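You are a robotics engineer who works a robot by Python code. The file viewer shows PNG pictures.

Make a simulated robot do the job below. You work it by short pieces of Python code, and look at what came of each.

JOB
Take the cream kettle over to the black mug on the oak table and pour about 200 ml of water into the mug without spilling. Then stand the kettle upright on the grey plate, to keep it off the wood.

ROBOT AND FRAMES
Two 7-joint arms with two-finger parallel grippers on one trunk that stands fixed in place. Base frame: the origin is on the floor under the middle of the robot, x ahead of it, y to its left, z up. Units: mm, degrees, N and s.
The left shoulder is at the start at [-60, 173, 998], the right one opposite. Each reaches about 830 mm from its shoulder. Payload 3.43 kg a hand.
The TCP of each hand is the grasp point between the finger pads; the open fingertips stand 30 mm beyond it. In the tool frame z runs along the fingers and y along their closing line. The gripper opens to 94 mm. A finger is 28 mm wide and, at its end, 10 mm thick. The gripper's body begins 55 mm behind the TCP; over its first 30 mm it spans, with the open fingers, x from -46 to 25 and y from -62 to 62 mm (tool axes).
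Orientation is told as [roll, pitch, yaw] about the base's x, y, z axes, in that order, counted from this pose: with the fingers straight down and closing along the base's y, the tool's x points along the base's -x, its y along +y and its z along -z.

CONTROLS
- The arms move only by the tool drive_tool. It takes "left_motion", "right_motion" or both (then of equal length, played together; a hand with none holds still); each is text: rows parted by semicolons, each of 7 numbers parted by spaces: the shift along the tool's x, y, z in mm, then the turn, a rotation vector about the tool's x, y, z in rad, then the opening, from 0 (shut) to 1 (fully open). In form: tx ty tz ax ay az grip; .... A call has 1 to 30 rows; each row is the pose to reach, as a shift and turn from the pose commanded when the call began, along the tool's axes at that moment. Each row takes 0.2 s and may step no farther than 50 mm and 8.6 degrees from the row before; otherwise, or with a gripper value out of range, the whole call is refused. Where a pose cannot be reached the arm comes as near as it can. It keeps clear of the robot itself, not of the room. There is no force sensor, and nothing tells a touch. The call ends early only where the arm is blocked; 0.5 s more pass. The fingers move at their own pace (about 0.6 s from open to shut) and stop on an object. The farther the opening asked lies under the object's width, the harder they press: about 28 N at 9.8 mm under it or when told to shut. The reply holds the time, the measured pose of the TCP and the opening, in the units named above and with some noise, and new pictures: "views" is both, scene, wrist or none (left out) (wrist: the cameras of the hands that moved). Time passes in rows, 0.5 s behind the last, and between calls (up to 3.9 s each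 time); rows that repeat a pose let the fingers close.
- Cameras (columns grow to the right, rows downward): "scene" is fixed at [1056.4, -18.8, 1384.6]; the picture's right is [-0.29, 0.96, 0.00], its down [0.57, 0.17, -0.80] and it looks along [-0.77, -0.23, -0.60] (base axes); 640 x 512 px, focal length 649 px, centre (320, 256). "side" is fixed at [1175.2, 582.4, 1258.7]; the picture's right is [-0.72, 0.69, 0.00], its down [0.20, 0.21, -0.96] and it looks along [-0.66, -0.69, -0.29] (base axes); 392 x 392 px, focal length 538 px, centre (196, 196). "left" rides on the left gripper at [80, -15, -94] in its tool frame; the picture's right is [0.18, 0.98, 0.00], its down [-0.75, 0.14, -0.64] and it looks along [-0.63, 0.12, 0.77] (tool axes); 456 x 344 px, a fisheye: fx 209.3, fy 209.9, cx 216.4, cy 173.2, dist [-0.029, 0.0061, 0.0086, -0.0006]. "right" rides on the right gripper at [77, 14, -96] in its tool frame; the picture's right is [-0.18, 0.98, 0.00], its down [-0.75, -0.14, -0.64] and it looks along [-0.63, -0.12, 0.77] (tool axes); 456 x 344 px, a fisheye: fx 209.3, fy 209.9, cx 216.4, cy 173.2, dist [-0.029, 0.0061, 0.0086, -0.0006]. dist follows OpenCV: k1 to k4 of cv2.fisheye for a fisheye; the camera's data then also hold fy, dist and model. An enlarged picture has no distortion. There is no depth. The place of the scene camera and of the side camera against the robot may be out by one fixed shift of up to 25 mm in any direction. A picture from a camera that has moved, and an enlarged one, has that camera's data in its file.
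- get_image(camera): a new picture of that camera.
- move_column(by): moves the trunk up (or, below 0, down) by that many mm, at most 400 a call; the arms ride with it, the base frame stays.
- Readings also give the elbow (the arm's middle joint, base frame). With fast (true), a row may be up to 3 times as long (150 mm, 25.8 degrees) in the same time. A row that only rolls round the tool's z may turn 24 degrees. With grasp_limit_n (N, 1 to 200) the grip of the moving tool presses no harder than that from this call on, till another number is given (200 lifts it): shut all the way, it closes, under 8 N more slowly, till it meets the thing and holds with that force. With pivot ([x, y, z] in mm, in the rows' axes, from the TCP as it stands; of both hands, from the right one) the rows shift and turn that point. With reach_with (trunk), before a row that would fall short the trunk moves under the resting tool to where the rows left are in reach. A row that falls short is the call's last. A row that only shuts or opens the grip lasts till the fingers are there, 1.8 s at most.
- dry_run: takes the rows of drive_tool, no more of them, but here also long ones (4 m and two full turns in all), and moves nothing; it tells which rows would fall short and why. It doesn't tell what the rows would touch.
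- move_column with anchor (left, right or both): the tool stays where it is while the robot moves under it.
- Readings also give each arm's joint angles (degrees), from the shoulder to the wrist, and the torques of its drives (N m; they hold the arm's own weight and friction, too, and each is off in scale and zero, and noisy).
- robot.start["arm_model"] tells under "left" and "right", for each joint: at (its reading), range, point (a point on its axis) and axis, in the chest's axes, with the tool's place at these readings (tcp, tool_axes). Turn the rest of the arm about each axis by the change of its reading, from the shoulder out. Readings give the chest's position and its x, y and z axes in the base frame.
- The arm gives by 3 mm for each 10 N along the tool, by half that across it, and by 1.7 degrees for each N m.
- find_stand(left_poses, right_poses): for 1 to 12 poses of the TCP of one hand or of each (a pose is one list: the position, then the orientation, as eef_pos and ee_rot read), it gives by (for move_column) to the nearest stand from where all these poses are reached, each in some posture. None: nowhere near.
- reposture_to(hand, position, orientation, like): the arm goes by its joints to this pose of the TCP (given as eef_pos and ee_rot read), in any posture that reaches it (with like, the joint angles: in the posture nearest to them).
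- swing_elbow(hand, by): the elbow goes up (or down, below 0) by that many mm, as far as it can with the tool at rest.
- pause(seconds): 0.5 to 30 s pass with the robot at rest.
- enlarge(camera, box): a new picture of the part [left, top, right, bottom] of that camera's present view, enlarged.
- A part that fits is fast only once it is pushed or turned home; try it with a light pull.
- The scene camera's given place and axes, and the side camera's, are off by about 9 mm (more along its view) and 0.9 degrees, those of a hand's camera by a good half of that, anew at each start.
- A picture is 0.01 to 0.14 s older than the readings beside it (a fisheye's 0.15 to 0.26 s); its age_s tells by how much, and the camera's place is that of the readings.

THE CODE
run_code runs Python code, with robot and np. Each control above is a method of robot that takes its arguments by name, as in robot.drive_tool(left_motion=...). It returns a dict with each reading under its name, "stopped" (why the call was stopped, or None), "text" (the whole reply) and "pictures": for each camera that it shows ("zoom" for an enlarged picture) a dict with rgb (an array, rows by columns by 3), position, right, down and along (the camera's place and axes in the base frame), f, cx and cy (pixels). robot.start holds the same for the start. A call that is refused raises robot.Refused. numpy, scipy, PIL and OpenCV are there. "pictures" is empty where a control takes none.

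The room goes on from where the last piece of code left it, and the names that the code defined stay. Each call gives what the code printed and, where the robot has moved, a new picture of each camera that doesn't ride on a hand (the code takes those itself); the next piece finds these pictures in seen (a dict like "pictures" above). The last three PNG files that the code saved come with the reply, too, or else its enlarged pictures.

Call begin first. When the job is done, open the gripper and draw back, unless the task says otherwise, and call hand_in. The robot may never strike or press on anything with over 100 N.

Request:
begin()

```text
The code runs in /workdir/runs/start0.
time_s: 0.0
left_eef_pos: [297.0, 4.4, 1142.6]
left_ee_rot: [0.0, 0.0, -0.1]
left_width: 93.9
left_joint angles: [-41.9, 16.1, 3.4, 77.5, -21.1, 94.5, 43.5]
left_joint torques: [-2.64, -7.57, 1.69, -7.33, 0.06, 0.01, 0.06]
left_elbow: [75.1, 198.9, 1293.9]
right_eef_pos: [326.0, -279.5, 1121.8]
right_ee_rot: [0.0, 0.0, 0.0]
right_width: 93.7
right_joint angles: [7.5, 1.7, 13.4, 80.9, -21.0, 90.6, 2.9]
right_joint torques: [-2.89, -9.23, 3.94, -6.2, 0.15, 0.01, 0.06]
right_elbow: [27.3, -281.0, 1291.7]
trunk travel left (down, up): [-275.0, 60.0]
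chest position: [-90.2, -0.8, 1001.8]
chest axes: [[0.9891, -0.0004, -0.1472], [0.0004, 1.0, 0.0], [0.1472, -0.0001, 0.9891]]
at 0 s; pictures: scene, side
```

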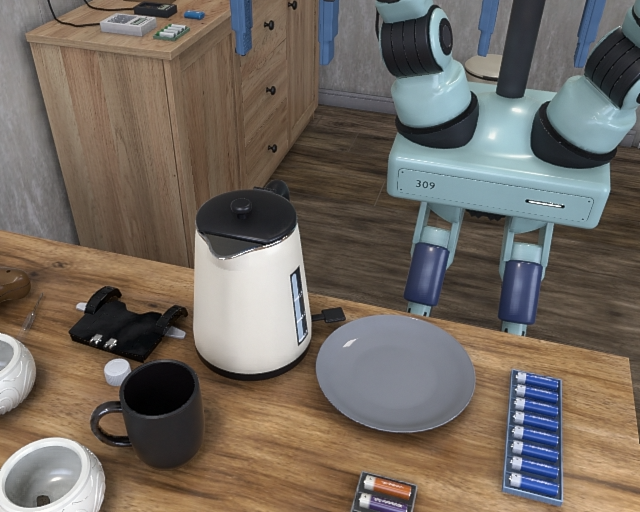

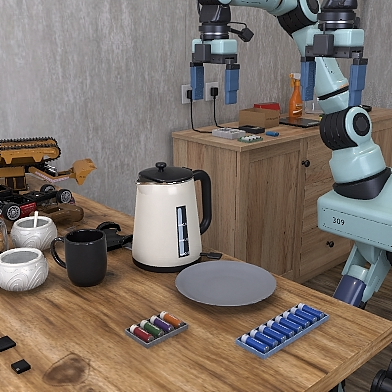

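```python
import json
from PIL import Image
print({k:(v if k not in('pictures',) else None) for k,v in robot.start.items()})
for k,p in robot.start['pictures'].items():
    print(k,{a:b for a,b in p.items() if a!='rgb'})
def save(p,name,scale=1):
    im=Image.fromarray(p['rgb'])
    if scale!=1: im=im.resize((int(im.width*scale),int(im.height*scale)),Image.LANCZOS)
    im.save(name)
L=robot.get_image(camera='left'); R=robot.get_image(camera='right')
for k,r in (('left',L),('right',R)):
    p=r['pictures'][k]; print(k,{a:b for a,b in p.items() if a!='rgb'}); save(p,k+'.png',2)
```

```text
{'stopped': None, 'text': 'time_s: 0.0\nleft_eef_pos: [297.0, 4.4, 1142.6]\nleft_ee_rot: [0.0, 0.0, -0.1]\nleft_width: 93.9\nleft_joint angles: [-41.9, 16.1, 3.4, 77.5, -21.1, 94.5, 43.5]\nleft_joint torques: [-2.64, -7.57, 1.69, -7.33, 0.06, 0.01, 0.06]\nleft_elbow: [75.1, 198.9, 1293.9]\nright_eef_pos: [326.0, -279.5, 1121.8]\nright_ee_rot: [0.0, 0.0, 0.0]\nright_width: 93.7\nright_joint angles: [7.5, 1.7, 13.4, 80.9, -21.0, 90.6, 2.9]\nright_joint torques: [-2.89, -9.23, 3.94, -6.2, 0.15, 0.01, 0.06]\nright_elbow: [27.3, -281.0, 1291.7]\ntrunk travel left (down, up): [-275.0, 60.0]\nchest position: [-90.2, -0.8, 1001.8]\nchest axes: [[0.9891, -0.0004, -0.1472], [0.0004, 1.0, 0.0], [0.1472, -0.0001, 0.9891]]', 'time_s': 0.0, 'left_eef_pos': [297.0, 4.4, 1142.6], 'left_ee_rot': [0.0, 0.0, -0.1], 'left_width': 93.9, 'left_joint angles': [-41.9, 16.1, 3.4, 77.5, -21.1, 94.5, 43.5], 'left_joint torques': [-2.64, -7.57, 1.69, -7.33, 0.06, 0.01, 0.06], 'left_elbow': [75.1, 198.9, 1293.9], 'right_eef_pos': [326.0, -279.5, 1121.8], 'right_ee_rot': [0.0, 0.0, 0.0], 'right_width': 93.7, 'right_joint angles': [7.5, 1.7, 13.4, 80.9, -21.0, 90.6, 2.9], 'right_joint torques': [-2.89, -9.23, 3.94, -6.2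, 0.15, 0.01, 0.06], 'right_elbow': [27.3, -281.0, 1291.7], 'trunk travel left (down, up)': [-275.0, 60.0], 'chest position': [-90.2, -0.8, 1001.8], 'chest axes': [[0.9891, -0.0004, -0.1472], [0.0004, 1.0, 0.0], [0.1472, -0.0001, 0.9891]], 'pictures': None, 'arm_model': {'left': {'at': [-41.87, 16.06, 3.43, 77.54, -21.11, 94.54, 43.5], 'range': [[-129.0, 129.0], [-84.0, 118.0], [-147.0, 147.0], [2.0, 147.0], [-164.0, 164.0], [-115.0, 115.0], [-172.0, 172.0]], 'point': [[30.0, 119.2, -148.5], [30.0, 173.4, 0.0], [49.9, 188.5, 93.4], [120.3, 197.6, 310.6], [189.2, 143.2, 361.8], [331.5, 4.2, 399.2], [341.8, 4.2, 329.9]], 'axis': [[0.0, 0.3429, 0.9394], [0.6675, 0.6995, -0.2553], [-0.2059, -0.1561, -0.966], [0.7091, 0.6565, -0.2573], [-0.7029, 0.6869, -0.1846], [0.6815, 0.7247, 0.1016], [-0.1473, -0.0002, 0.9891]], 'slides': [False, False, False, False, False, False, False], 'tcp': [361.7, 4.3, 196.4], 'tool_axes': [[-0.9891, 0.0011, -0.1473], [0.001, 1.0, 0.0003], [0.1473, 0.0002, -0.9891]]}, 'right': {'at': [7.47, 1.71, 13.41, 80.88, -21.03, 90.56, 2.94], 'range': [[-129.0, 129.0], [-84.0, 118.0], [-147.0, 147.0], [2.0, 147.0], [-164.0, 164.0], [-115.0, 115.0], [-172.0, 172.0]], 'point': [[30.0, -119.2, -148.5], [30.0, -173.4, 0.0], [32.9, -206.9, 90.7], [74.8, -281.3, 302.6], [164.2, -289.2, 350.3], [363.8, -278.9, 382.0], [374.1, -278.9, 312.8]], 'axis': [[0.0, 0.3429, -0.9394], [0.13, 0.9314, 0.34], [0.0296, -0.3464, 0.9376], [-0.1034, 0.9319, 0.3476], [0.9863, 0.0509, 0.1568], [-0.0504, 0.9987, -0.0073], [0.1472, 0.0002, -0.9891]], 'slides': [False, False, False, False, False, False, False], 'tcp': [394.0, -278.9, 179.3], 'tool_axes': [[-0.9891, 0.0005, -0.1472], [0.0004, 1.0, 0.0002], [0.1472, 0.0002, -0.9891]]}}}
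scene {'position': array([1056.4,  -18.8, 1384.6]), 'right': array([-0.2873,  0.9578,  0.    ]), 'down': array([ 0.5749,  0.1724, -0.7998]), 'along': array([-0.7661, -0.2298, -0.6002]), 'f': 649.4, 'cx': 320.0, 'cy': 256.0, 'age_s': 0.032}
right {'position': array([ 250.1, -264.3, 1217.3]), 'right': array([0.1855, 0.9826, 0.0011]), 'down': array([ 0.7527, -0.1429,  0.6427]), 'along': array([ 0.6318, -0.1184, -0.7661]), 'f': 209.3, 'cx': 216.4, 'cy': 173.2, 'fy': 209.9, 'dist': array([-0.029 ,  0.0061,  0.0086, -0.0006]), 'model': 'fisheye', 'age_s': 0.184}
left {'position': array([ 216.7,  -10.7, 1235.7]), 'right': array([-0.1814,  0.9835, -0.001 ]), 'down': array([0.7545, 0.1398, 0.6412]), 'along': array([ 0.6308,  0.1155, -0.7673]), 'f': 209.3, 'cx': 216.4, 'cy': 173.2, 'fy': 209.9, 'dist': array([-0.029 ,  0.0061,  0.0086, -0.0006]), 'model': 'fisheye', 'age_s': 0.208}
side {'position': array([1175.2,  582.4, 1258.7]), 'right': array([-0.7249,  0.6888,  0.    ]), 'down': array([ 0.2026,  0.2133, -0.9558]), 'along': array([-0.6583, -0.6928, -0.2942]), 'f': 538.5, 'cx': 196.0, 'cy': 196.0, 'age_s': 0.028}
left {'position': array([ 216.7,  -10.7, 1235.7]), 'right': array([-0.1814,  0.9835, -0.001 ]), 'down': array([0.7545, 0.1398, 0.6412]), 'along': array([ 0.6308,  0.1155, -0.7673]), 'f': 209.3, 'cx': 216.4, 'cy': 173.2, 'fy': 209.9, 'dist': array([-0.029 ,  0.0061,  0.0086, -0.0006]), 'model': 'fisheye', 'age_s': 0.208}
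right {'position': array([ 250.1, -264.3, 1217.3]), 'right': array([0.1855, 0.9826, 0.0011]), 'down': array([ 0.7527, -0.1429,  0.6427]), 'along': array([ 0.6318, -0.1184, -0.7661]), 'f': 209.3, 'cx': 216.4, 'cy': 173.2, 'fy': 209.9, 'dist': array([-0.029 ,  0.0061,  0.0086, -0.0006]), 'model': 'fisheye', 'age_s': 0.184}
at 0 s; pictures: left.png, right.png
```

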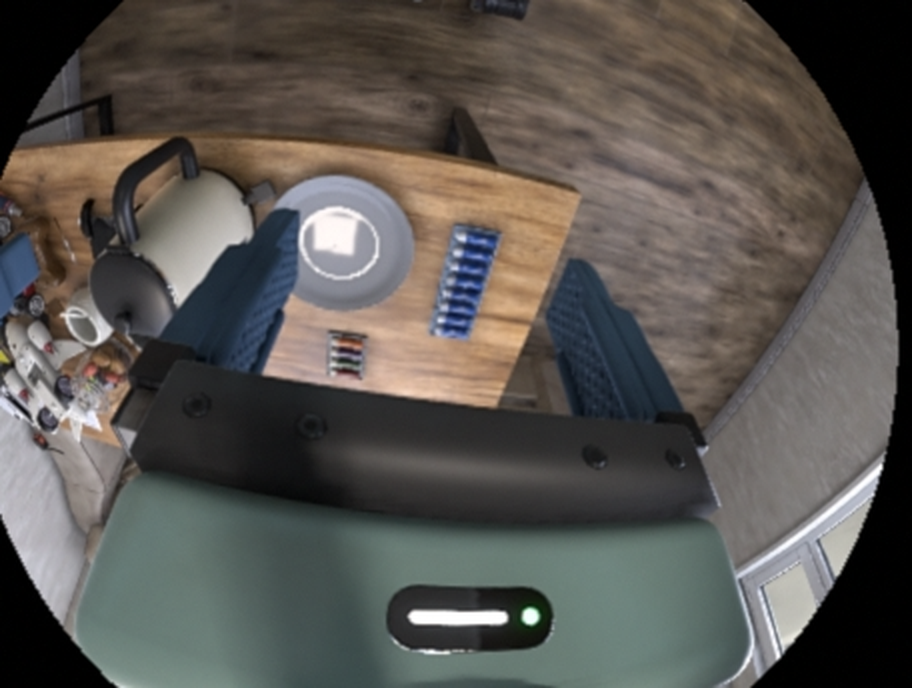

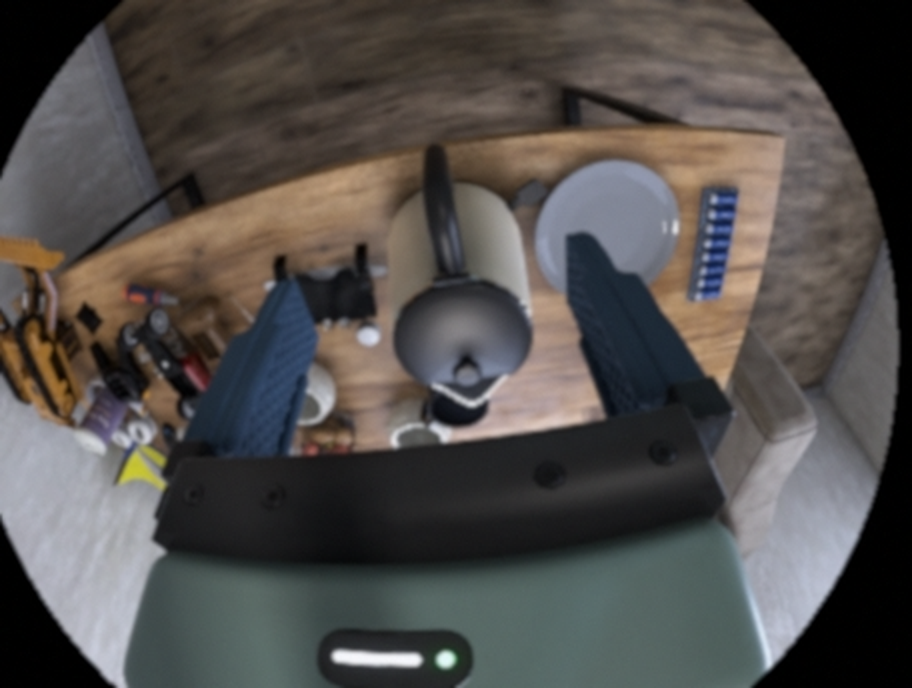

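```python
Z={}
def zoom(cam,box,name):
    r=robot.enlarge(camera=cam,box=box); p=r['pictures']['zoom']; Z[name]=p; save(p,name+'.png')
    print(name,p['rgb'].shape,{a:b for a,b in p.items() if a!='rgb'}); return p
zoom('scene',[160,160,380,400],'sc_k')
zoom('side',[110,140,250,290],'si_k')
zoom('scene',[70,330,230,490],'sc_m')
```

```text
sc_k (512, 640, 3) {'position': array([1056.4,  -18.8, 1384.6]), 'right': array([-0.2873,  0.9578,  0.    ]), 'down': array([ 0.5749,  0.1724, -0.7998]), 'along': array([-0.7661, -0.2298, -0.6002]), 'f': 1385.5, 'cx': 426.7, 'cy': 204.8, 'age_s': 0.032}
si_k (392, 392, 3) {'position': array([1175.2,  582.4, 1258.7]), 'right': array([-0.7249,  0.6888,  0.    ]), 'down': array([ 0.2026,  0.2133, -0.9558]), 'along': array([-0.6583, -0.6928, -0.2942]), 'f': 1407.3, 'cx': 237.8, 'cy': 146.3, 'age_s': 0.028}
sc_m (512, 640, 3) {'position': array([1056.4,  -18.8, 1384.6]), 'right': array([-0.2873,  0.9578,  0.    ]), 'down': array([ 0.5749,  0.1724, -0.7998]), 'along': array([-0.7661, -0.2298, -0.6002]), 'f': 2078.2, 'cx': 864.0, 'cy': -236.8, 'age_s': 0.032}
at 0 s; pictures: sc_k.png, si_k.png, sc_m.png
```

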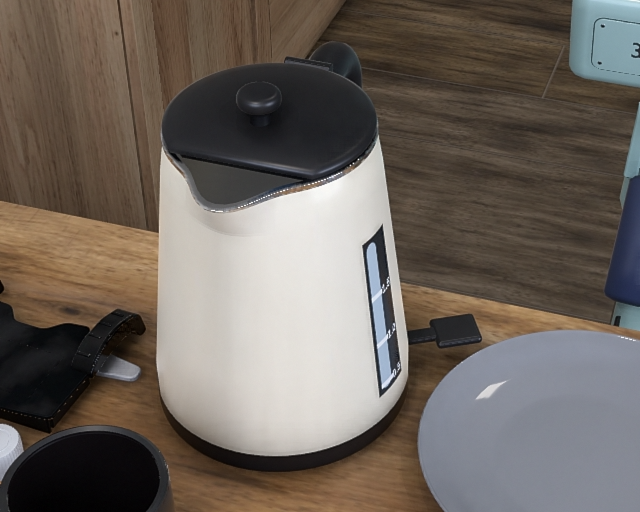

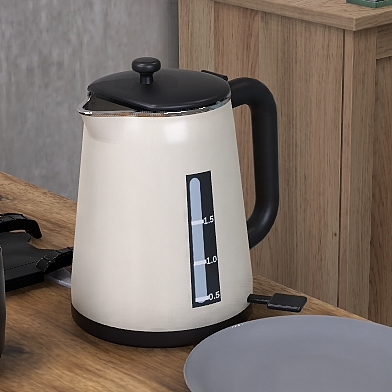

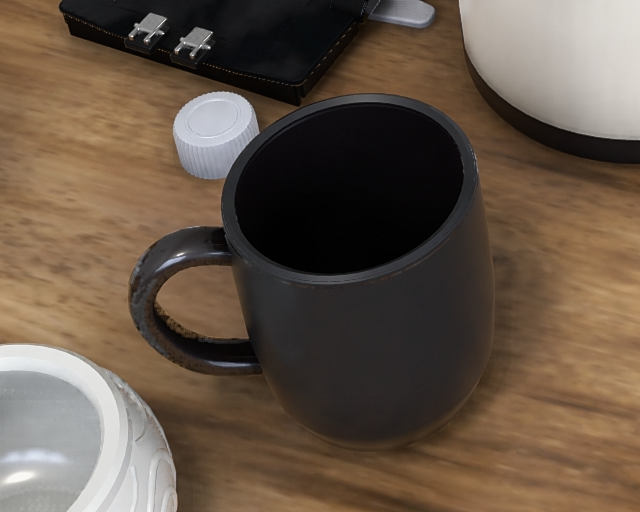

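```python
zoom('scene',[260,255,360,355],'sc_g')
zoom('side',[160,195,230,265],'si_g')
zoom('right',[165,55,295,215],'r_k')
```

```text
sc_g (512, 640, 3) {'position': array([1056.4,  -18.8, 1384.6]), 'right': array([-0.2873,  0.9578,  0.    ]), 'down': array([ 0.5749,  0.1724, -0.7998]), 'along': array([-0.7661, -0.2298, -0.6002]), 'f': 3325.1, 'cx': 371.2, 'cy': 5.1, 'age_s': 0.032}
si_g (392, 392, 3) {'position': array([1175.2,  582.4, 1258.7]), 'right': array([-0.7249,  0.6888,  0.    ]), 'down': array([ 0.2026,  0.2133, -0.9558]), 'along': array([-0.6583, -0.6928, -0.2942]), 'f': 3015.6, 'cx': 201.6, 'cy': 5.6, 'age_s': 0.028}
r_k (456, 456, 3) {'position': array([ 250.1, -264.3, 1217.3]), 'right': array([0.1855, 0.9826, 0.0011]), 'down': array([ 0.7527, -0.1429,  0.6427]), 'along': array([ 0.6318, -0.1184, -0.7661]), 'f': 510.9, 'cx': 185.1, 'cy': 346.9, 'age_s': 0.184}
at 0 s; pictures: sc_g.png, si_g.png, r_k.png
```

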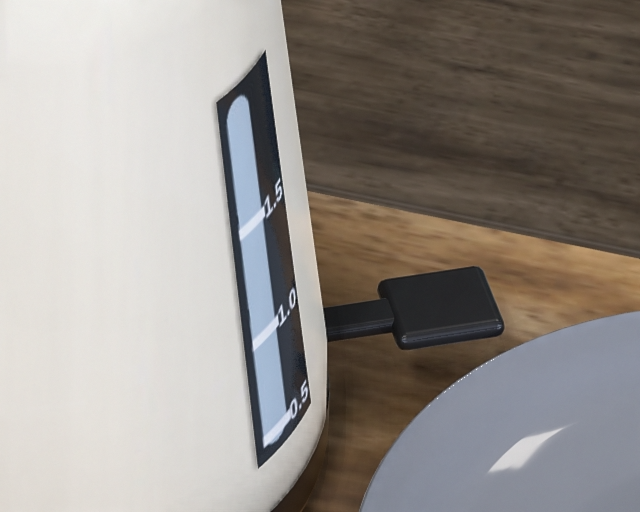

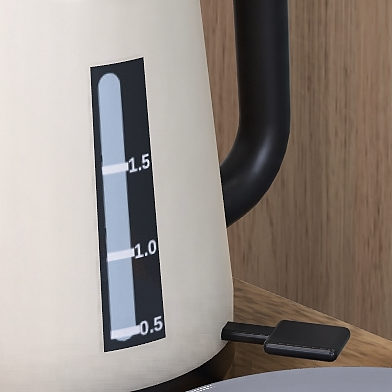

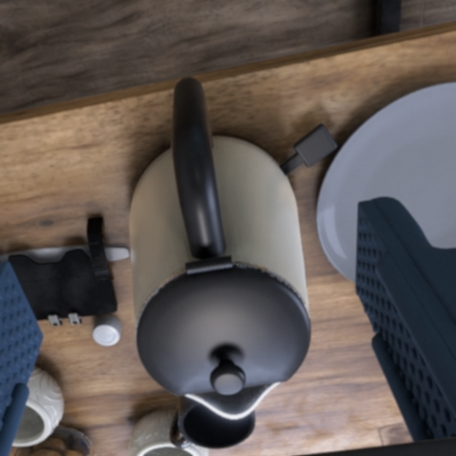

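```python
import cv2
from scipy.spatial.transform import Rotation as Rot
from scipy.optimize import least_squares
np.set_printoptions(precision=1,suppress=True,linewidth=150)
def camR(p): return np.array([p['right'],p['down'],p['along']],float)
def ray(p,u,v):
    if p.get('model')=='fisheye':
        K=np.array([[p['f'],0,p['cx']],[0,p['fy'],p['cy']],[0,0,1]])
        xy=cv2.fisheye.undistortPoints(np.array([[[u,v]]],float),K,np.array(p['dist'],float))[0,0]
        d=np.array([xy[0],xy[1],1])
    else: d=np.array([(u-p['cx'])/p['f'],(v-p['cy'])/p['f'],1])
    d=camR(p).T@d
    return np.array(p['position'],float),d/np.linalg.norm(d)
def proj(p,X):
    X=np.atleast_2d(X); c=(X-p['position'])@camR(p).T
    if p.get('model')=='fisheye':
        r=np.hypot(c[:,0],c[:,1]); th=np.arctan2(r,c[:,2]); k=p['dist']
        td=th*(1+k[0]*th**2+k[1]*th**4+k[2]*th**6+k[3]*th**8)
        return np.stack([p['cx']+p['f']*td*c[:,0]/r,p['cy']+p['fy']*td*c[:,1]/r],1)
    return np.stack([p['cx']+p['f']*c[:,0]/c[:,2],p['cy']+p['f']*c[:,1]/c[:,2]],1)
def tri(obs):
    A=np.zeros((3,3));b=np.zeros(3);rs=[ray(*o) for o in obs]
    for o,d in rs:
        M=np.eye(3)-np.outer(d,d);A+=M;b+=M@o
    X=np.linalg.solve(A,b)
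    return X,[round(float(np.linalg.norm(np.cross(X-o,d))),1) for o,d in rs]
def onz(p,u,v,z):
    o,d=ray(p,u,v); return o+d*(z-o[2])/d[2]
pts={'knob':[(Z['sc_k'],259,93),(Z['si_k'],146,61),(Z['r_k'],228,380)],
'spout':[(Z['sc_k'],213,210),(Z['si_k'],80,113),(Z['r_k'],236,416)],
'paddle':[(Z['sc_g'],441,302),(Z['si_g'],307,335),(Z['r_k'],316,146)]}
for k,o in pts.items(): print(k,tri(o),tri(o[:2]),tri([o[0],o[2]]),tri(o[1:]))
zoom('left',[30,55,215,195],'l_k')
zoom('side',[30,210,130,310],'si_m')
zoom('side',[160,230,300,330],'si_p')
```

```text
knob (array([ 469.2, -280.8,  986.8]), [9.3, 8.5, 2.8]) (array([ 455.1, -292.6,  978.8]), [7.3, 7.3]) (array([ 476.1, -282.8,  984.4]), [4.2, 4.2]) (array([ 465. , -276.6,  990.5]), [2.8, 2.8])
spout (array([ 536.8, -281.5,  956.2]), [8.9, 8.2, 2.6]) (array([ 525.4, -292.1,  948.4]), [7.2, 7.2]) (array([ 543.6, -283.4,  954.3]), [3.9, 3.9]) (array([ 532.3, -277.7,  959.6]), [2.7, 2.7])
paddle (array([ 407.1, -184.4,  788.2]), [10.2, 12.7, 4.2]) (array([ 388.8, -194.1,  774.7]), [9.4, 9.4]) (array([ 413.3, -188. ,  786.8]), [4.0, 4.0]) (array([ 404.8, -179.8,  792.3]), [7.5, 7.5])
l_k (456, 456, 3) {'position': array([ 216.7,  -10.7, 1235.7]), 'right': array([-0.2,  1. , -0. ]), 'down': array([0.8, 0.1, 0.6]), 'along': array([ 0.6,  0.1, -0.8]), 'f': 298.1, 'cx': 457.9, 'cy': 350.4, 'age_s': 0.208}
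si_m (392, 392, 3) {'position': array([1175.2,  582.4, 1258.7]), 'right': array([-0.7,  0.7,  0. ]), 'down': array([ 0.2,  0.2, -1. ]), 'along': array([-0.7, -0.7, -0.3]), 'f': 2110.9, 'cx': 650.7, 'cy': -54.9, 'age_s': 0.028}
si_p (392, 392, 3) {'position': array([1175.2,  582.4, 1258.7]), 'right': array([-0.7,  0.7,  0. ]), 'down': array([ 0.2,  0.2, -1. ]), 'along': array([-0.7, -0.7, -0.3]), 'f': 1507.8, 'cx': 100.8, 'cy': -39.2, 'age_s': 0.028}
at 0 s; pictures: l_k.png, si_m.png, si_p.png
```

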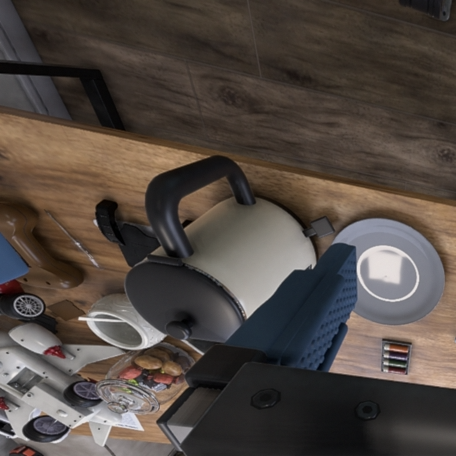

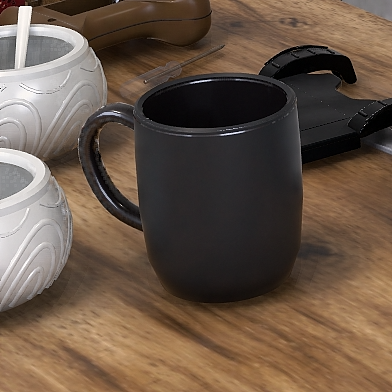

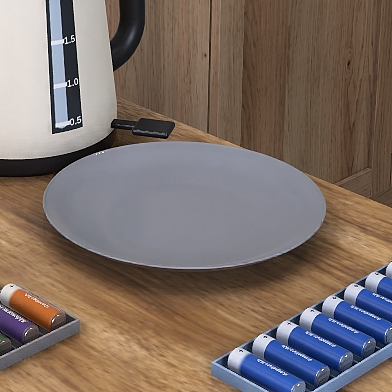

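```python
np.set_printoptions(precision=2,suppress=True,linewidth=150)
R0=np.diag([-1.,1,-1])
def rpy2R(r): return Rot.from_euler('xyz',r,degrees=True).as_matrix()@R0
def R2rpy(R): return Rot.from_matrix(R@R0.T).as_euler('xyz',degrees=True)
def Rz(a): return Rot.from_euler('z',a,degrees=True).as_matrix()
def Ry(a): return Rot.from_euler('y',a,degrees=True).as_matrix()
def Rx(a): return Rot.from_euler('x',a,degrees=True).as_matrix()
last=dict(robot.start)
CMD={h:(np.array(last[h+'_eef_pos']),rpy2R(last[h+'_ee_rot'])) for h in('left','right')}
GRIP={'left':1.0,'right':1.0}
def meas(h,r=None):
    r=r or last
    return np.array(r[h+'_eef_pos']),rpy2R(r[h+'_ee_rot'])
def interp(a,b,n,smooth=False):
    rv=Rot.from_matrix(a[1].T@b[1]).as_rotvec(); out=[]
    for i in range(1,n+1):
        s=i/n
        if smooth: s=0.5-0.5*np.cos(np.pi*s)
        out.append((a[0]+(b[0]-a[0])*s,a[1]@Rot.from_rotvec(rv*s).as_matrix()))
    return out
def rows(h,poses,g=None):
    p0,Rr=CMD[h]; g=GRIP[h] if g is None else g; out=[]
    for i,(p,R) in enumerate(poses):
        t=Rr.T@(p-p0); a=Rot.from_matrix(Rr.T@R).as_rotvec()
        gi=g[i] if hasattr(g,'__len__') else g
        out.append('%.2f %.2f %.2f %.5f %.5f %.5f %.3f'%(*t,*a,gi))
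    return '; '.join(out)
def upd(r):
    last.update({k:v for k,v in r.items() if k!='pictures'}); return r
def status(h):
    print(h,'t',last['time_s'],last[h+'_eef_pos'],last[h+'_ee_rot'],'w',last[h+'_width'],'q',last[h+'_joint angles'],'tau',last[h+'_joint torques'],'elb',last[h+'_elbow'])
def play(h,poses,g=None,**kw):
    r=None
    for i in range(0,len(poses),30):
        ch=poses[i:i+30]
        gg=g[i:i+30] if hasattr(g,'__len__') else g
        r=upd(robot.drive_tool(**{h+'_motion':rows(h,ch,gg)},**kw))
        if gg is not None: GRIP[h]=gg[-1] if hasattr(gg,'__len__') else gg
        if r['stopped']:
            print('STOPPED',r['stopped']); print(r['text']); CMD[h]=meas(h); return r
        CMD[h]=ch[-1]
    return r
def nsteps(a,b,v,w):
    return int(max(1,np.ceil(np.linalg.norm(b[0]-a[0])/v),np.ceil(np.degrees(Rot.from_matrix(a[1].T@b[1]).magnitude())/w)))
def goto(h,p=None,R=None,v=30,w=6,g=None,smooth=False,**kw):
    a=CMD[h]; b=(a[0] if p is None else np.array(p,float),a[1] if R is None else R)
    n=nsteps(a,b,v,w)
    if smooth: n=int(np.ceil(n*1.57))
    return play(h,interp(a,b,n,smooth),g,**kw)
def dry(h,poses):
    r=robot.dry_run(**{h+'_motion':rows(h,poses)}); return r['text']
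for pitch in(0,-30,-45,-60,-75,-90):
    for roll in (0,180):
        R=Ry(pitch)@R0@Rz(roll)
        print(pitch,roll,robot.find_stand(right_poses=[[345,-280,900,*R2rpy(R)]])['text'])
print(dry('right',[(np.array([280,-280,900.]),Ry(-70)@R0)]))
```

```text
0 0 by: 0.0
0 180 by: 0.0
-30 0 by: 0.0
-30 180 by: 0.0
-45 0 by: 0.0
-45 180 by: 0.0
-60 0 by: 0.0
-60 180 by: 0.0
-75 0 by: -100.0
-75 180 by: -100.0
solution.py:74: UserWarning: Gimbal lock detected. Setting third angle to zero since it is not possible to uniquely determine all angles.
-90 0 by: 0.0
-90 180 by: 0.0
right hand would fall short: row 1 (row 1: joint 4 at its end (1 is at the shoulder); short by 66.0 mm and 21.0 degrees; the last pose is in reach with the trunk moved by -200.0 mm; with reach_with the robot looks for a place from which the rows are in reach)
at 0 s; pictures: scene, side
```

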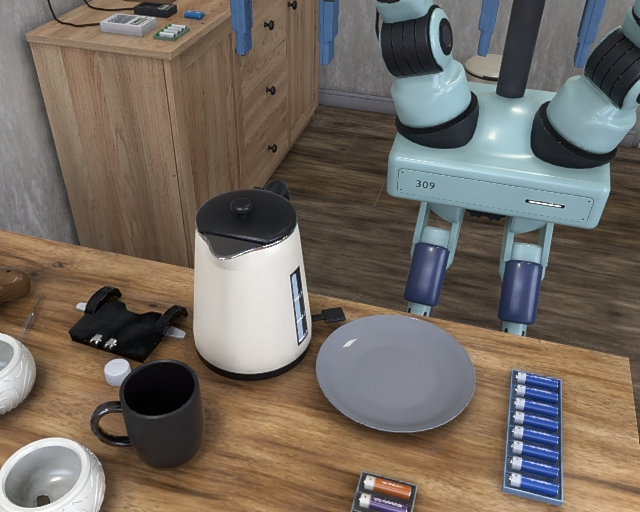

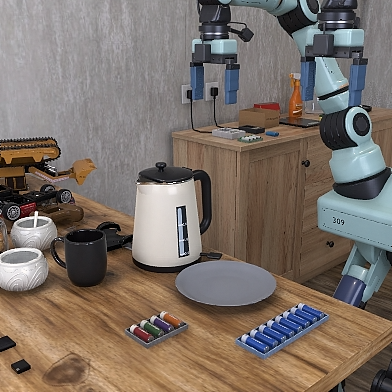

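```python
VIEWS=[]
def snap(h,name,boxes=([90,10,350,230],)):
    r=upd(robot.get_image(camera=h)); p=r['pictures'][h]; Z[name]=p
    pose=meas(h,r) if h+'_eef_pos' in r else meas(h)
    d={'h':h,'name':name,'raw':p,'pose':pose,'z':[]}
    for i,b in enumerate(boxes):
        q=robot.enlarge(camera=h,box=list(b))['pictures']['zoom']; d['z'].append(q); Z[name+'_%d'%i]=q
    VIEWS.append(d); return d
def sheet(ims,name,cols=2):
    ims=[i['rgb'] if isinstance(i,dict) else i for i in ims]
    H=max(i.shape[0] for i in ims);W=max(i.shape[1] for i in ims);rws=(len(ims)+cols-1)//cols
    S=np.zeros((H*rws,W*cols,3),np.uint8)
    for k,i in enumerate(ims): S[k//cols*H:k//cols*H+i.shape[0],k%cols*W:k%cols*W+i.shape[1]]=i
    Image.fromarray(S).save(name)
def TR(yaw,pitch,roll=0): return Rz(yaw)@Ry(pitch)@R0@Rz(roll)
B=([40,20,220,190],[140,10,310,180],[230,20,410,190])
snap('left','L0',B); snap('right','R0',B)
goto('right',[450,-330,1130],TR(0,-10)); status('right'); snap('right','R1',B)
goto('left',[480,0,1060],TR(-30,-15)); status('left'); snap('left','L1',B)
sheet([Z['L1'],Z['R1'],Z['L1_0'],Z['R1_1']],'s.png')
```

```text
right t 1.6 [451.3, -328.3, 1129.0] [0.0, -9.8, 0.1] w 93.7 q [7.1, 23.8, 11.9, 43.8, -24.8, 93.8, -6.1] tau [-4.34, -14.03, 3.78, -5.87, 0.13, -0.28, 0.18] elb [139.4, -281.9, 1231.9]
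left t 3.6 [480.3, -0.4, 1062.0] [-0.1, -14.8, -29.8] w 93.9 q [-26.5, 35.8, 5.4, 57.3, -24.7, 75.2, 0.2] tau [-4.17, -11.98, 1.72, -7.46, -0.03, -0.31, 0.05] elb [168.1, 160.8, 1225.9]
at 4 s; pictures: scene, side, s.png
```

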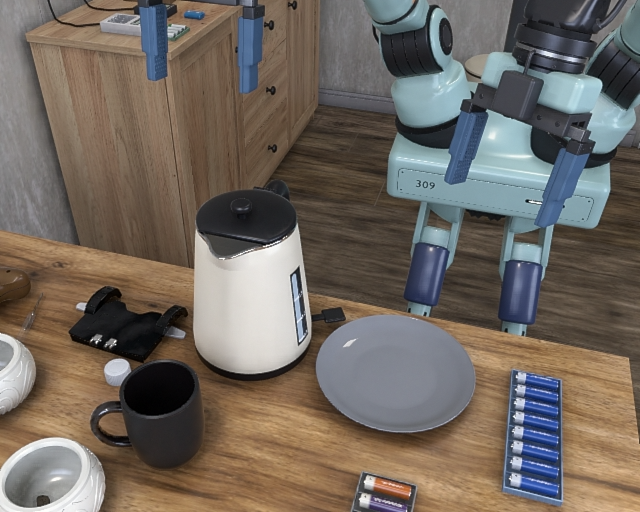

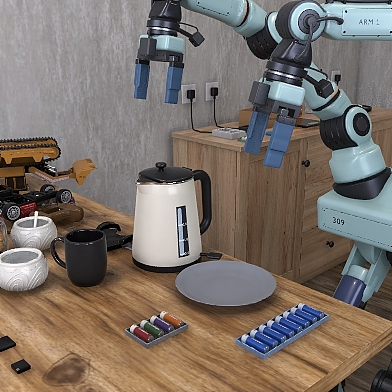

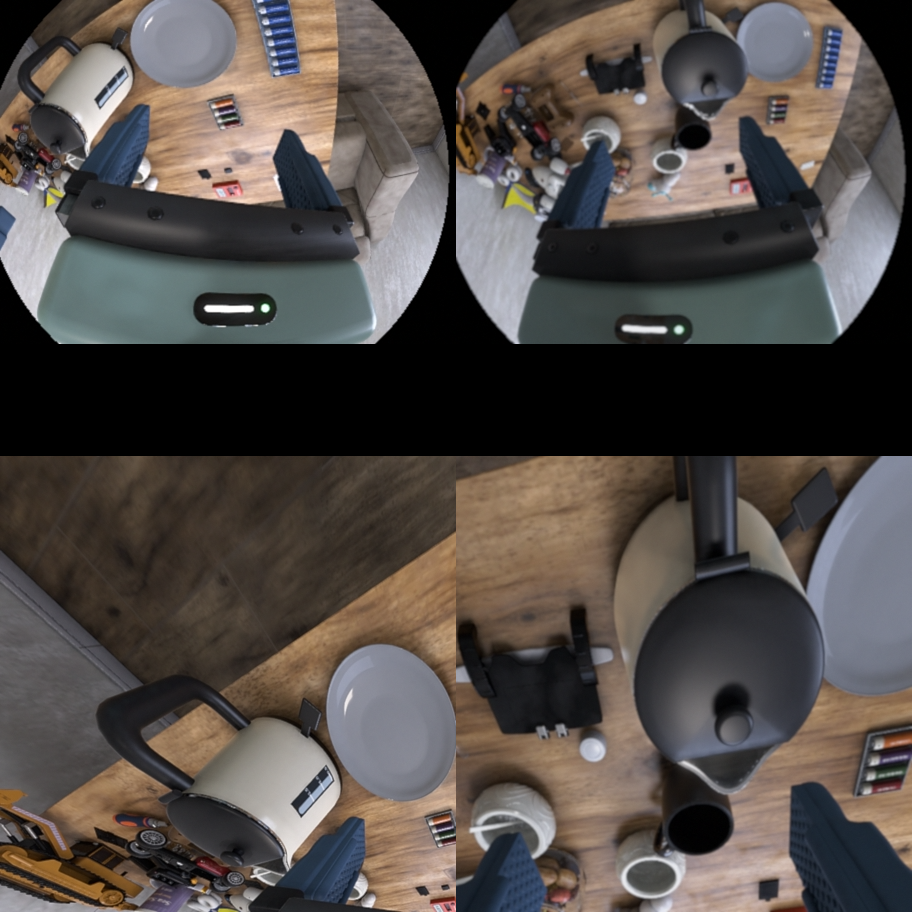

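```python
FIX=[]
def fixed(name):
    d={'name':name}
    for c in('scene','side'):
        r=upd(robot.get_image(camera=c)); d[c]=r['pictures'][c]
    d['left']=meas('left'); d['right']=meas('right'); FIX.append(d); return d
fixed('F1')
goto('right',[560,-350,1090],TR(0,0)); status('right'); snap('right','R2',B)
goto('left',[430,-60,980],TR(-70,-25)); status('left'); snap('left','L2',B)
fixed('F2')
sheet([Z['L2'],Z['R2'],Z['L2_1'],Z['R2_1']],'s.png')
```

```text
right t 4.7 [475.5, -332.3, 1119.5] [-0.1, -7.9, -0.1] w 93.7 q [2.8, 40.2, 7.3, 13.7, -25.8, 107.4, -12.9] tau [-5.74, -15.17, 2.19, -5.47, 0.15, -0.03, 0.05] elb [202.0, -253.8, 1166.2]
left t 6.6 [429.9, -59.7, 978.9] [-0.1, -25.1, -69.9] w 93.9 q [-14.8, 32.5, 19.0, 82.5, -18.4, 51.3, -35.4] tau [-3.63, -11.74, 3.06, -6.96, 0.26, -0.41, 0.04] elb [167.9, 200.7, 1222.1]
at 7 s; pictures: scene, side, s.png
```

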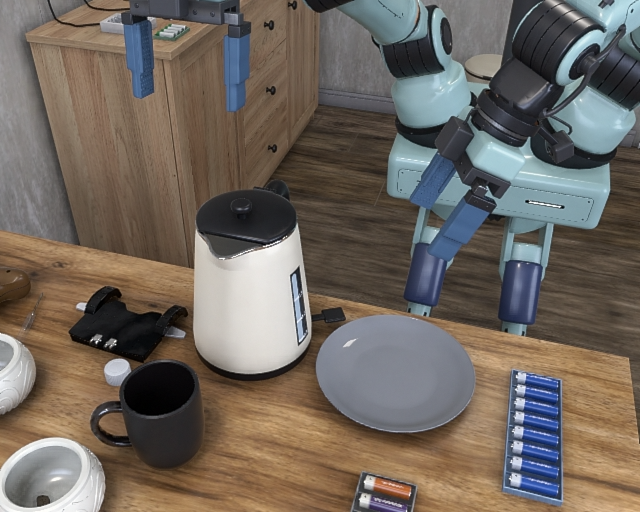

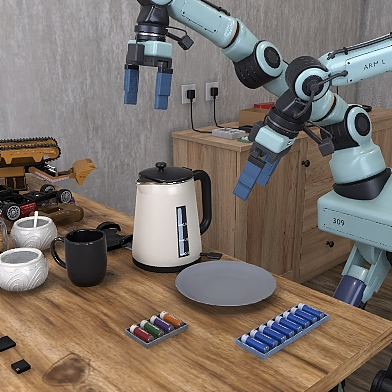

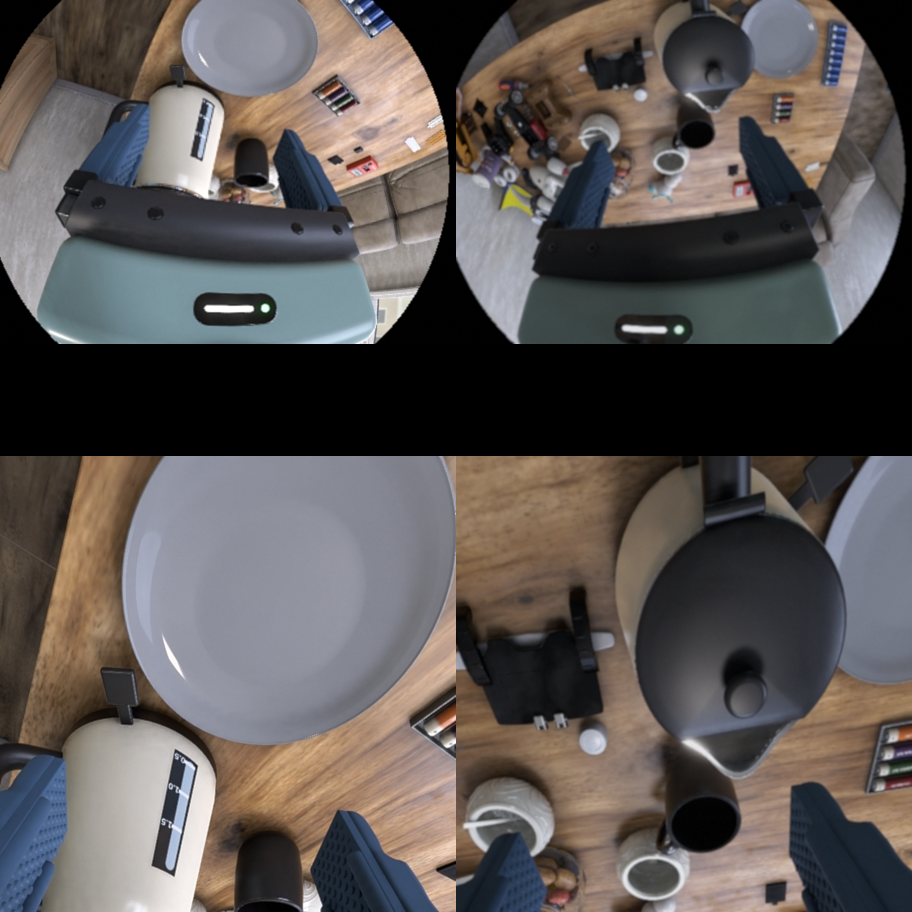

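```python
def play(h,poses,g=None,**kw):
    r=None
    for i in range(0,len(poses),30):
        ch=poses[i:i+30]
        gg=g[i:i+30] if hasattr(g,'__len__') else g
        r=upd(robot.drive_tool(**{h+'_motion':rows(h,ch,gg)},**kw))
        if gg is not None: GRIP[h]=gg[-1] if hasattr(gg,'__len__') else gg
        m=meas(h); e=np.linalg.norm(m[0]-ch[-1][0]); ea=np.degrees(Rot.from_matrix(m[1].T@ch[-1][1]).magnitude())
        if r['stopped'] or 'short' in r['text'] or e>20 or ea>10:
            print('STOPPED/SHORT',r['stopped'],e,ea); print(r['text']); CMD[h]=m; raise RuntimeError('short')
        CMD[h]=ch[-1]
    return r
CMD['right']=meas('right')
r=goto('right',[300,-400,1080],TR(20,-25)); print(r['text']); snap('right','R3',B)
goto('left',[400,-60,930],TR(-85,-55)); status('left'); snap('left','L3',B)
fixed('F3')
sheet([Z['L3'],Z['R3'],Z['L3_1'],Z['R3_1']],'s.png')
```

```text
time_s: 8.9
left_eef_pos: [430.3, -59.6, 979.0]
left_ee_rot: [0.0, -25.0, -69.8]
left_width: 93.9
left_joint angles: [-14.7, 32.5, 19.0, 82.7, -18.4, 51.1, -35.3]
left_joint torques: [-4.07, -11.91, 2.6, -7.12, 0.18, -0.35, 0.09]
left_elbow: [167.6, 203.5, 1228.5]
right_eef_pos: [299.7, -399.1, 1084.3]
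right_ee_rot: [0.0, -25.0, 20.0]
right_width: 93.7
right_joint angles: [31.2, -10.6, 1.2, 96.6, 8.9, 62.0, -58.3]
right_joint torques: [-0.98, -9.31, 3.13, -6.76, 0.5, -0.17, 0.1]
right_elbow: [-36.4, -273.5, 1306.5]
right joints allow a turn about the tool's z of: [240.0, -120.0]
trunk travel left (down, up): [-275.0, 60.0]
chest position: [-89.1, 0.0, 1001.6]
chest axes: [[0.9891, 0.0, -0.1474], [0.0, 1.0, 0.0], [0.1474, 0.0, 0.9891]]
left t 10.7 [400.5, -60.9, 931.4] [-0.1, -54.9, -84.8] w 93.9 q [21.0, 41.2, 48.9, 99.8, 3.0, 30.3, -79.1] tau [-3.0, -11.07, 4.81, -3.91, 0.45, -0.17, 0.02] elb [190.2, 302.9, 1157.1]
at 11 s; pictures: scene, side, s.png
```

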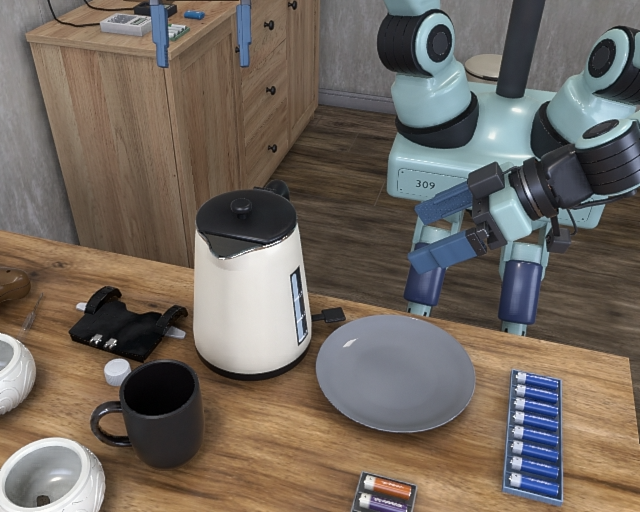

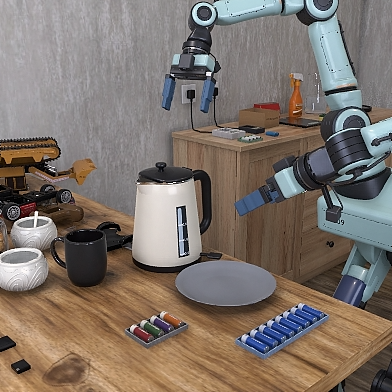

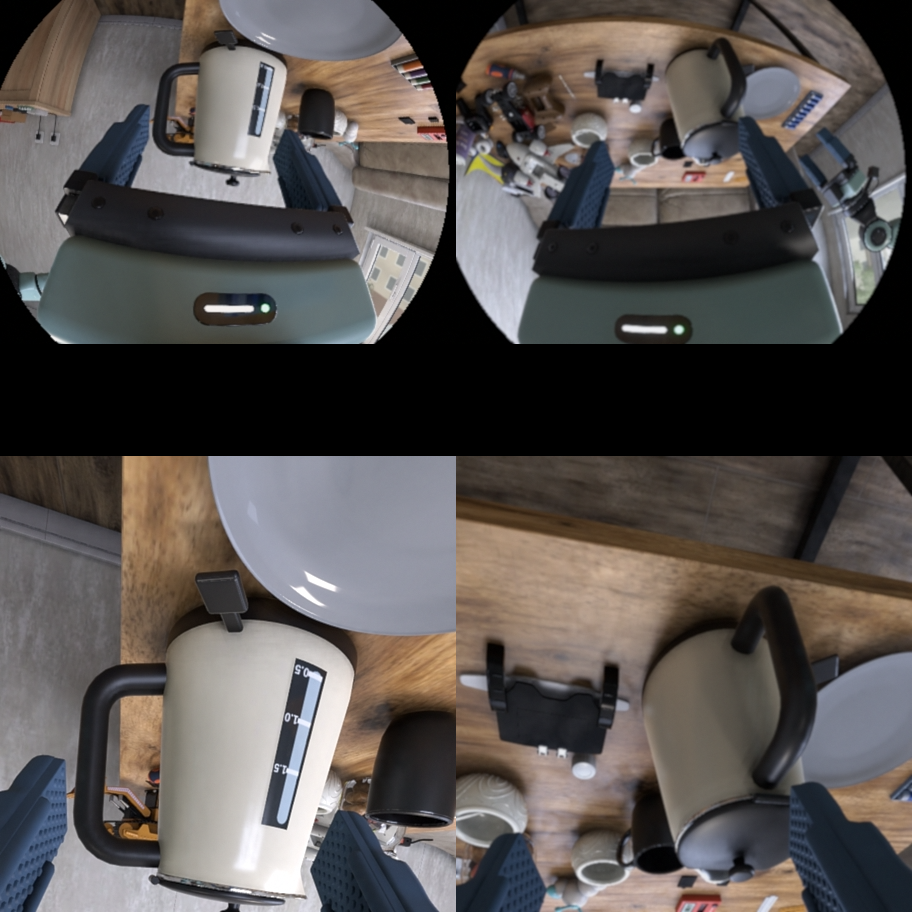

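```python
zoom('left',[140,20,300,195],'L3_k')
CMD['right']=meas('right')
goto('left',[580,-110,930],TR(-85,-45)); status('left'); snap('left','L4',B); fixed('F4')
goto('left',[630,-200,960],TR(-50,-25)); status('left'); snap('left','L5',B); fixed('F5')
sheet([Z['L4'],Z['L5'],Z['L4_1'],Z['L5_1']],'s.png')
```

```text
L3_k (456, 456, 3) {'position': array([376.1,  58.2, 920.5]), 'right': array([ 0.97,  0.19, -0.15]), 'down': array([0.13, 0.11, 0.99]), 'along': array([ 0.21, -0.98,  0.08]), 'f': 415.2, 'cx': 216.8, 'cy': 409.8, 'age_s': 0.206}
STOPPED/SHORT None 22.29686076558761 1.1097042611638468
time_s: 12.9
left_eef_pos: [558.5, -104.1, 930.3]
left_ee_rot: [0.2, -46.1, -85.1]
left_width: 93.9
left_joint angles: [-13.1, 73.4, 30.0, 15.6, -7.2, 74.6, -72.0]
left_joint torques: [-5.6, -15.31, 1.59, -5.55, 0.64, -0.3, 0.05]
left_elbow: [252.0, 109.7, 1039.9]
left hand out of reach, approached as far as the arm can: row 7 (row 7: the arm is stretched; short by 22.0 mm and 1.0 degrees)
right_eef_pos: [299.9, -399.1, 1084.7]
right_ee_rot: [0.1, -24.9, 20.0]
right_width: 93.7
right_joint angles: [31.2, -10.6, 1.3, 96.2, 8.7, 62.3, -58.0]
right_joint torques: [-1.69, -8.18, 2.86, -6.85, 0.55, -0.31, 0.09]
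right_elbow: [-35.2, -273.6, 1302.0]
left joints allow a turn about the tool's z of: [100.0, -240.0]
trunk travel left (down, up): [-275.0, 60.0]
chest position: [-89.6, -0.1, 1001.4]
chest axes: [[0.989, 0.0, -0.1482], [0.0, 1.0, 0.0], [0.1482, 0.0, 0.989]]
Traceback (most recent call last):
  File "code9", line 3, in <module>
    goto('left',[580,-110,930],TR(-85,-45)); status('left'); snap('left','L4',B); fixed('F4')
    ~~~~^^^^^^^^^^^^^^^^^^^^^^^^^^^^^^^^^^^
  File "code5", line 51, in goto
    return play(h,interp(a,b,n,smooth),g,**kw)
  File "code8", line 10, in play
    print('STOPPED/SHORT',r['stopped'],e,ea); print(r['text']); CMD[h]=m; raise RuntimeError('short')
                                                                          ^^^^^^^^^^^^^^^^^^^^^^^^^^^
RuntimeError: short
at 13 s; pictures: scene, side, L3_k.png
```

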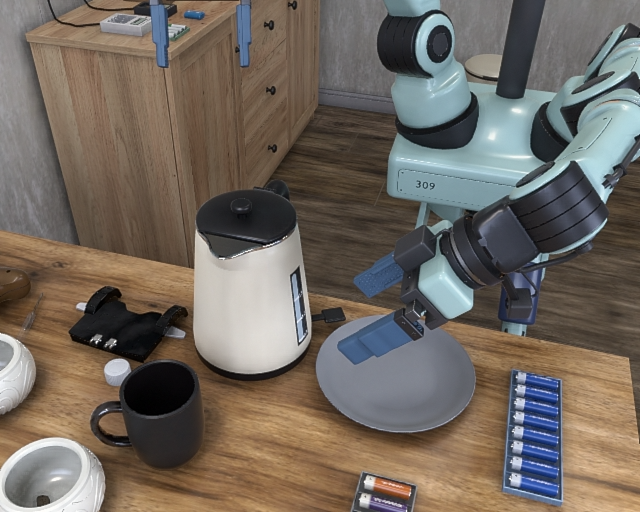

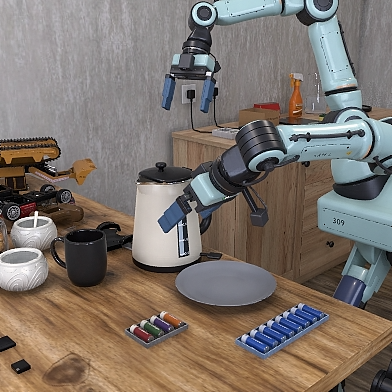

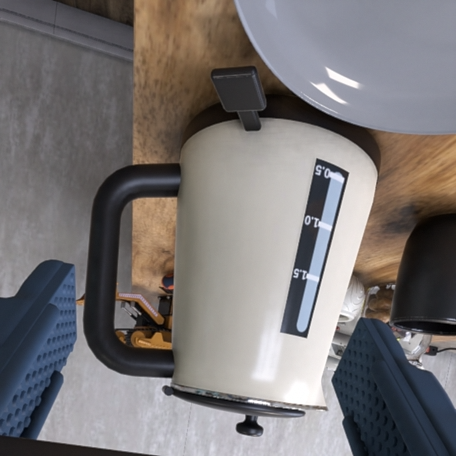

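```python
snap('left','L4',B); fixed('F4')
goto('left',[590,-140,980],TR(-45,-35)); status('left'); snap('left','L5',B); fixed('F5')
goto('left',[480,-20,900],TR(0,-5)); status('left'); snap('left','L6',B); fixed('F6')
sheet([Z['L4'],Z['L5'],Z['L6'],Z['L4_1'],Z['L5_1'],Z['L6_1']],'s.png',3)
```

```text
STOPPED/SHORT None 10.440785411069418 5.7983759698541615
time_s: 14.8
left_eef_pos: [584.6, -135.3, 972.4]
left_ee_rot: [-0.4, -36.7, -50.3]
left_width: 93.9
left_joint angles: [-25.2, 71.6, 17.5, 12.6, -21.5, 65.3, -28.4]
left_joint torques: [-5.28, -16.02, 1.0, -6.43, 0.29, -0.56, 0.07]
left_elbow: [236.3, 58.3, 1068.7]
left hand out of reach, approached as far as the arm can: row 7 (row 7: the arm is stretched; short by 10.0 mm and 6.0 degrees)
right_eef_pos: [299.7, -399.4, 1084.5]
right_ee_rot: [0.1, -24.9, 20.0]
right_width: 93.7
right_joint angles: [31.2, -10.6, 1.3, 96.2, 8.7, 62.2, -58.0]
right_joint torques: [-1.35, -8.5, 3.07, -7.06, 0.52, -0.28, 0.06]
right_elbow: [-34.7, -272.2, 1302.9]
left joints allow a turn about the tool's z of: [140.0, -200.0]
trunk travel left (down, up): [-275.0, 60.0]
chest position: [-89.5, -0.2, 1001.6]
chest axes: [[0.989, 0.0, -0.148], [0.0, 1.0, 0.0001], [0.148, -0.0001, 0.989]]
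Traceback (most recent call last):
  File "code10", line 2, in <module>
    goto('left',[590,-140,980],TR(-45,-35)); status('left'); snap('left','L5',B); fixed('F5')
    ~~~~^^^^^^^^^^^^^^^^^^^^^^^^^^^^^^^^^^^
  File "code5", line 51, in goto
    return play(h,interp(a,b,n,smooth),g,**kw)
  File "code8", line 10, in play
    print('STOPPED/SHORT',r['stopped'],e,ea); print(r['text']); CMD[h]=m; raise RuntimeError('short')
                                                                          ^^^^^^^^^^^^^^^^^^^^^^^^^^^
RuntimeError: short
at 15 s; pictures: scene, side, 078_zoom.png, 079_zoom.png, 080_zoom.png
```

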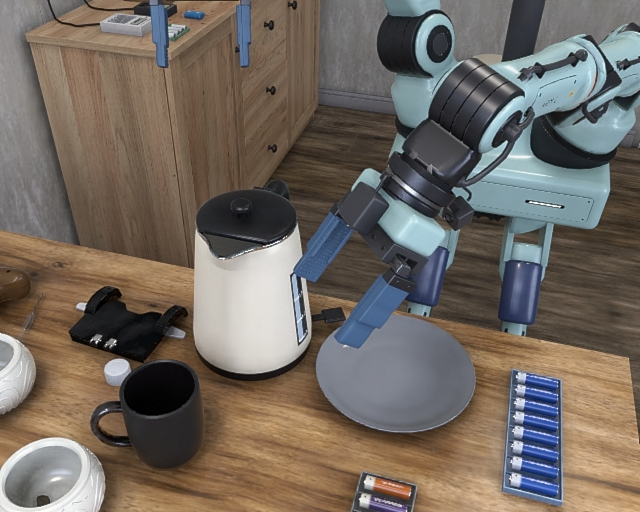

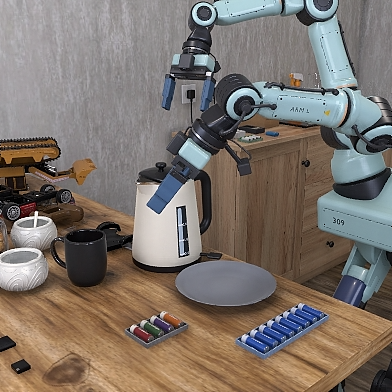

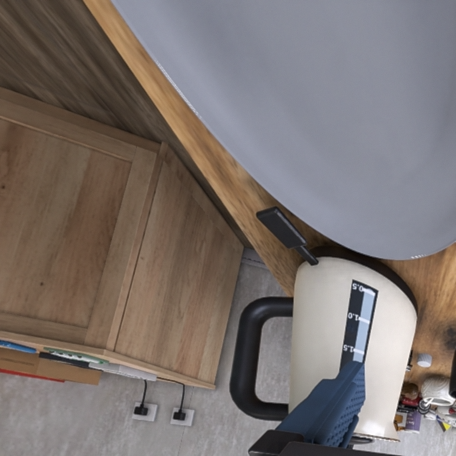

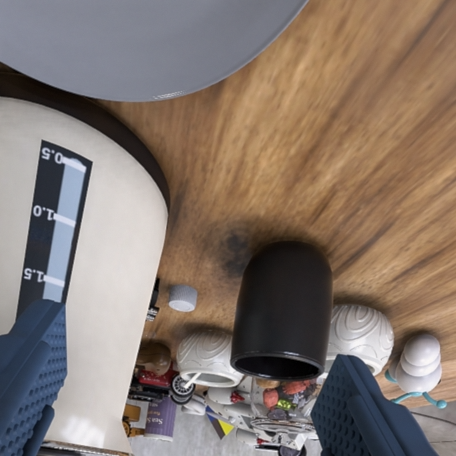

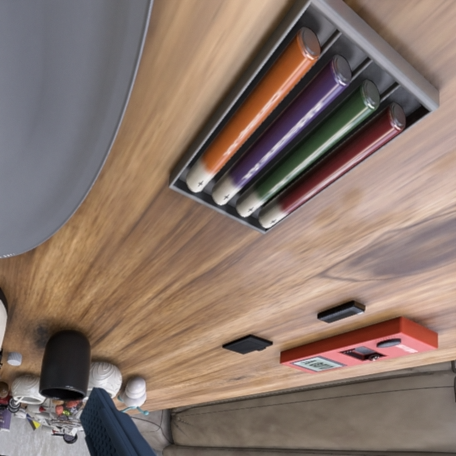

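```python
snap('left','L5',B); fixed('F5')
def cgoto(h,p=None,R=None,v=30,w=6,**kw):
    a=CMD[h]; b=(a[0] if p is None else np.array(p,float),a[1] if R is None else R)
    t=dry(h,interp(a,b,min(30,nsteps(a,b,v,w))))
    if 'would fall short' in t: raise RuntimeError(t)
    return goto(h,p,R,v,w,**kw)
cgoto('left',[480,-20,920],TR(0,-5)); status('left'); snap('left','L6',B); fixed('F6')
sheet([Z['L4'],Z['L5'],Z['L6'],Z['L4_1'],Z['L5_1'],Z['L6_1']],'s.png',3)
```

```text
left t 17.5 [481.7, -17.7, 919.3] [-0.2, -5.2, -0.1] w 93.9 q [-28.7, 48.5, -4.6, 60.5, -21.8, 68.4, 31.0] tau [-4.91, -13.69, 1.03, -7.35, 0.02, 0.04, 0.09] elb [200.1, 120.3, 1182.3]
at 18 s; pictures: scene, side, s.png
```

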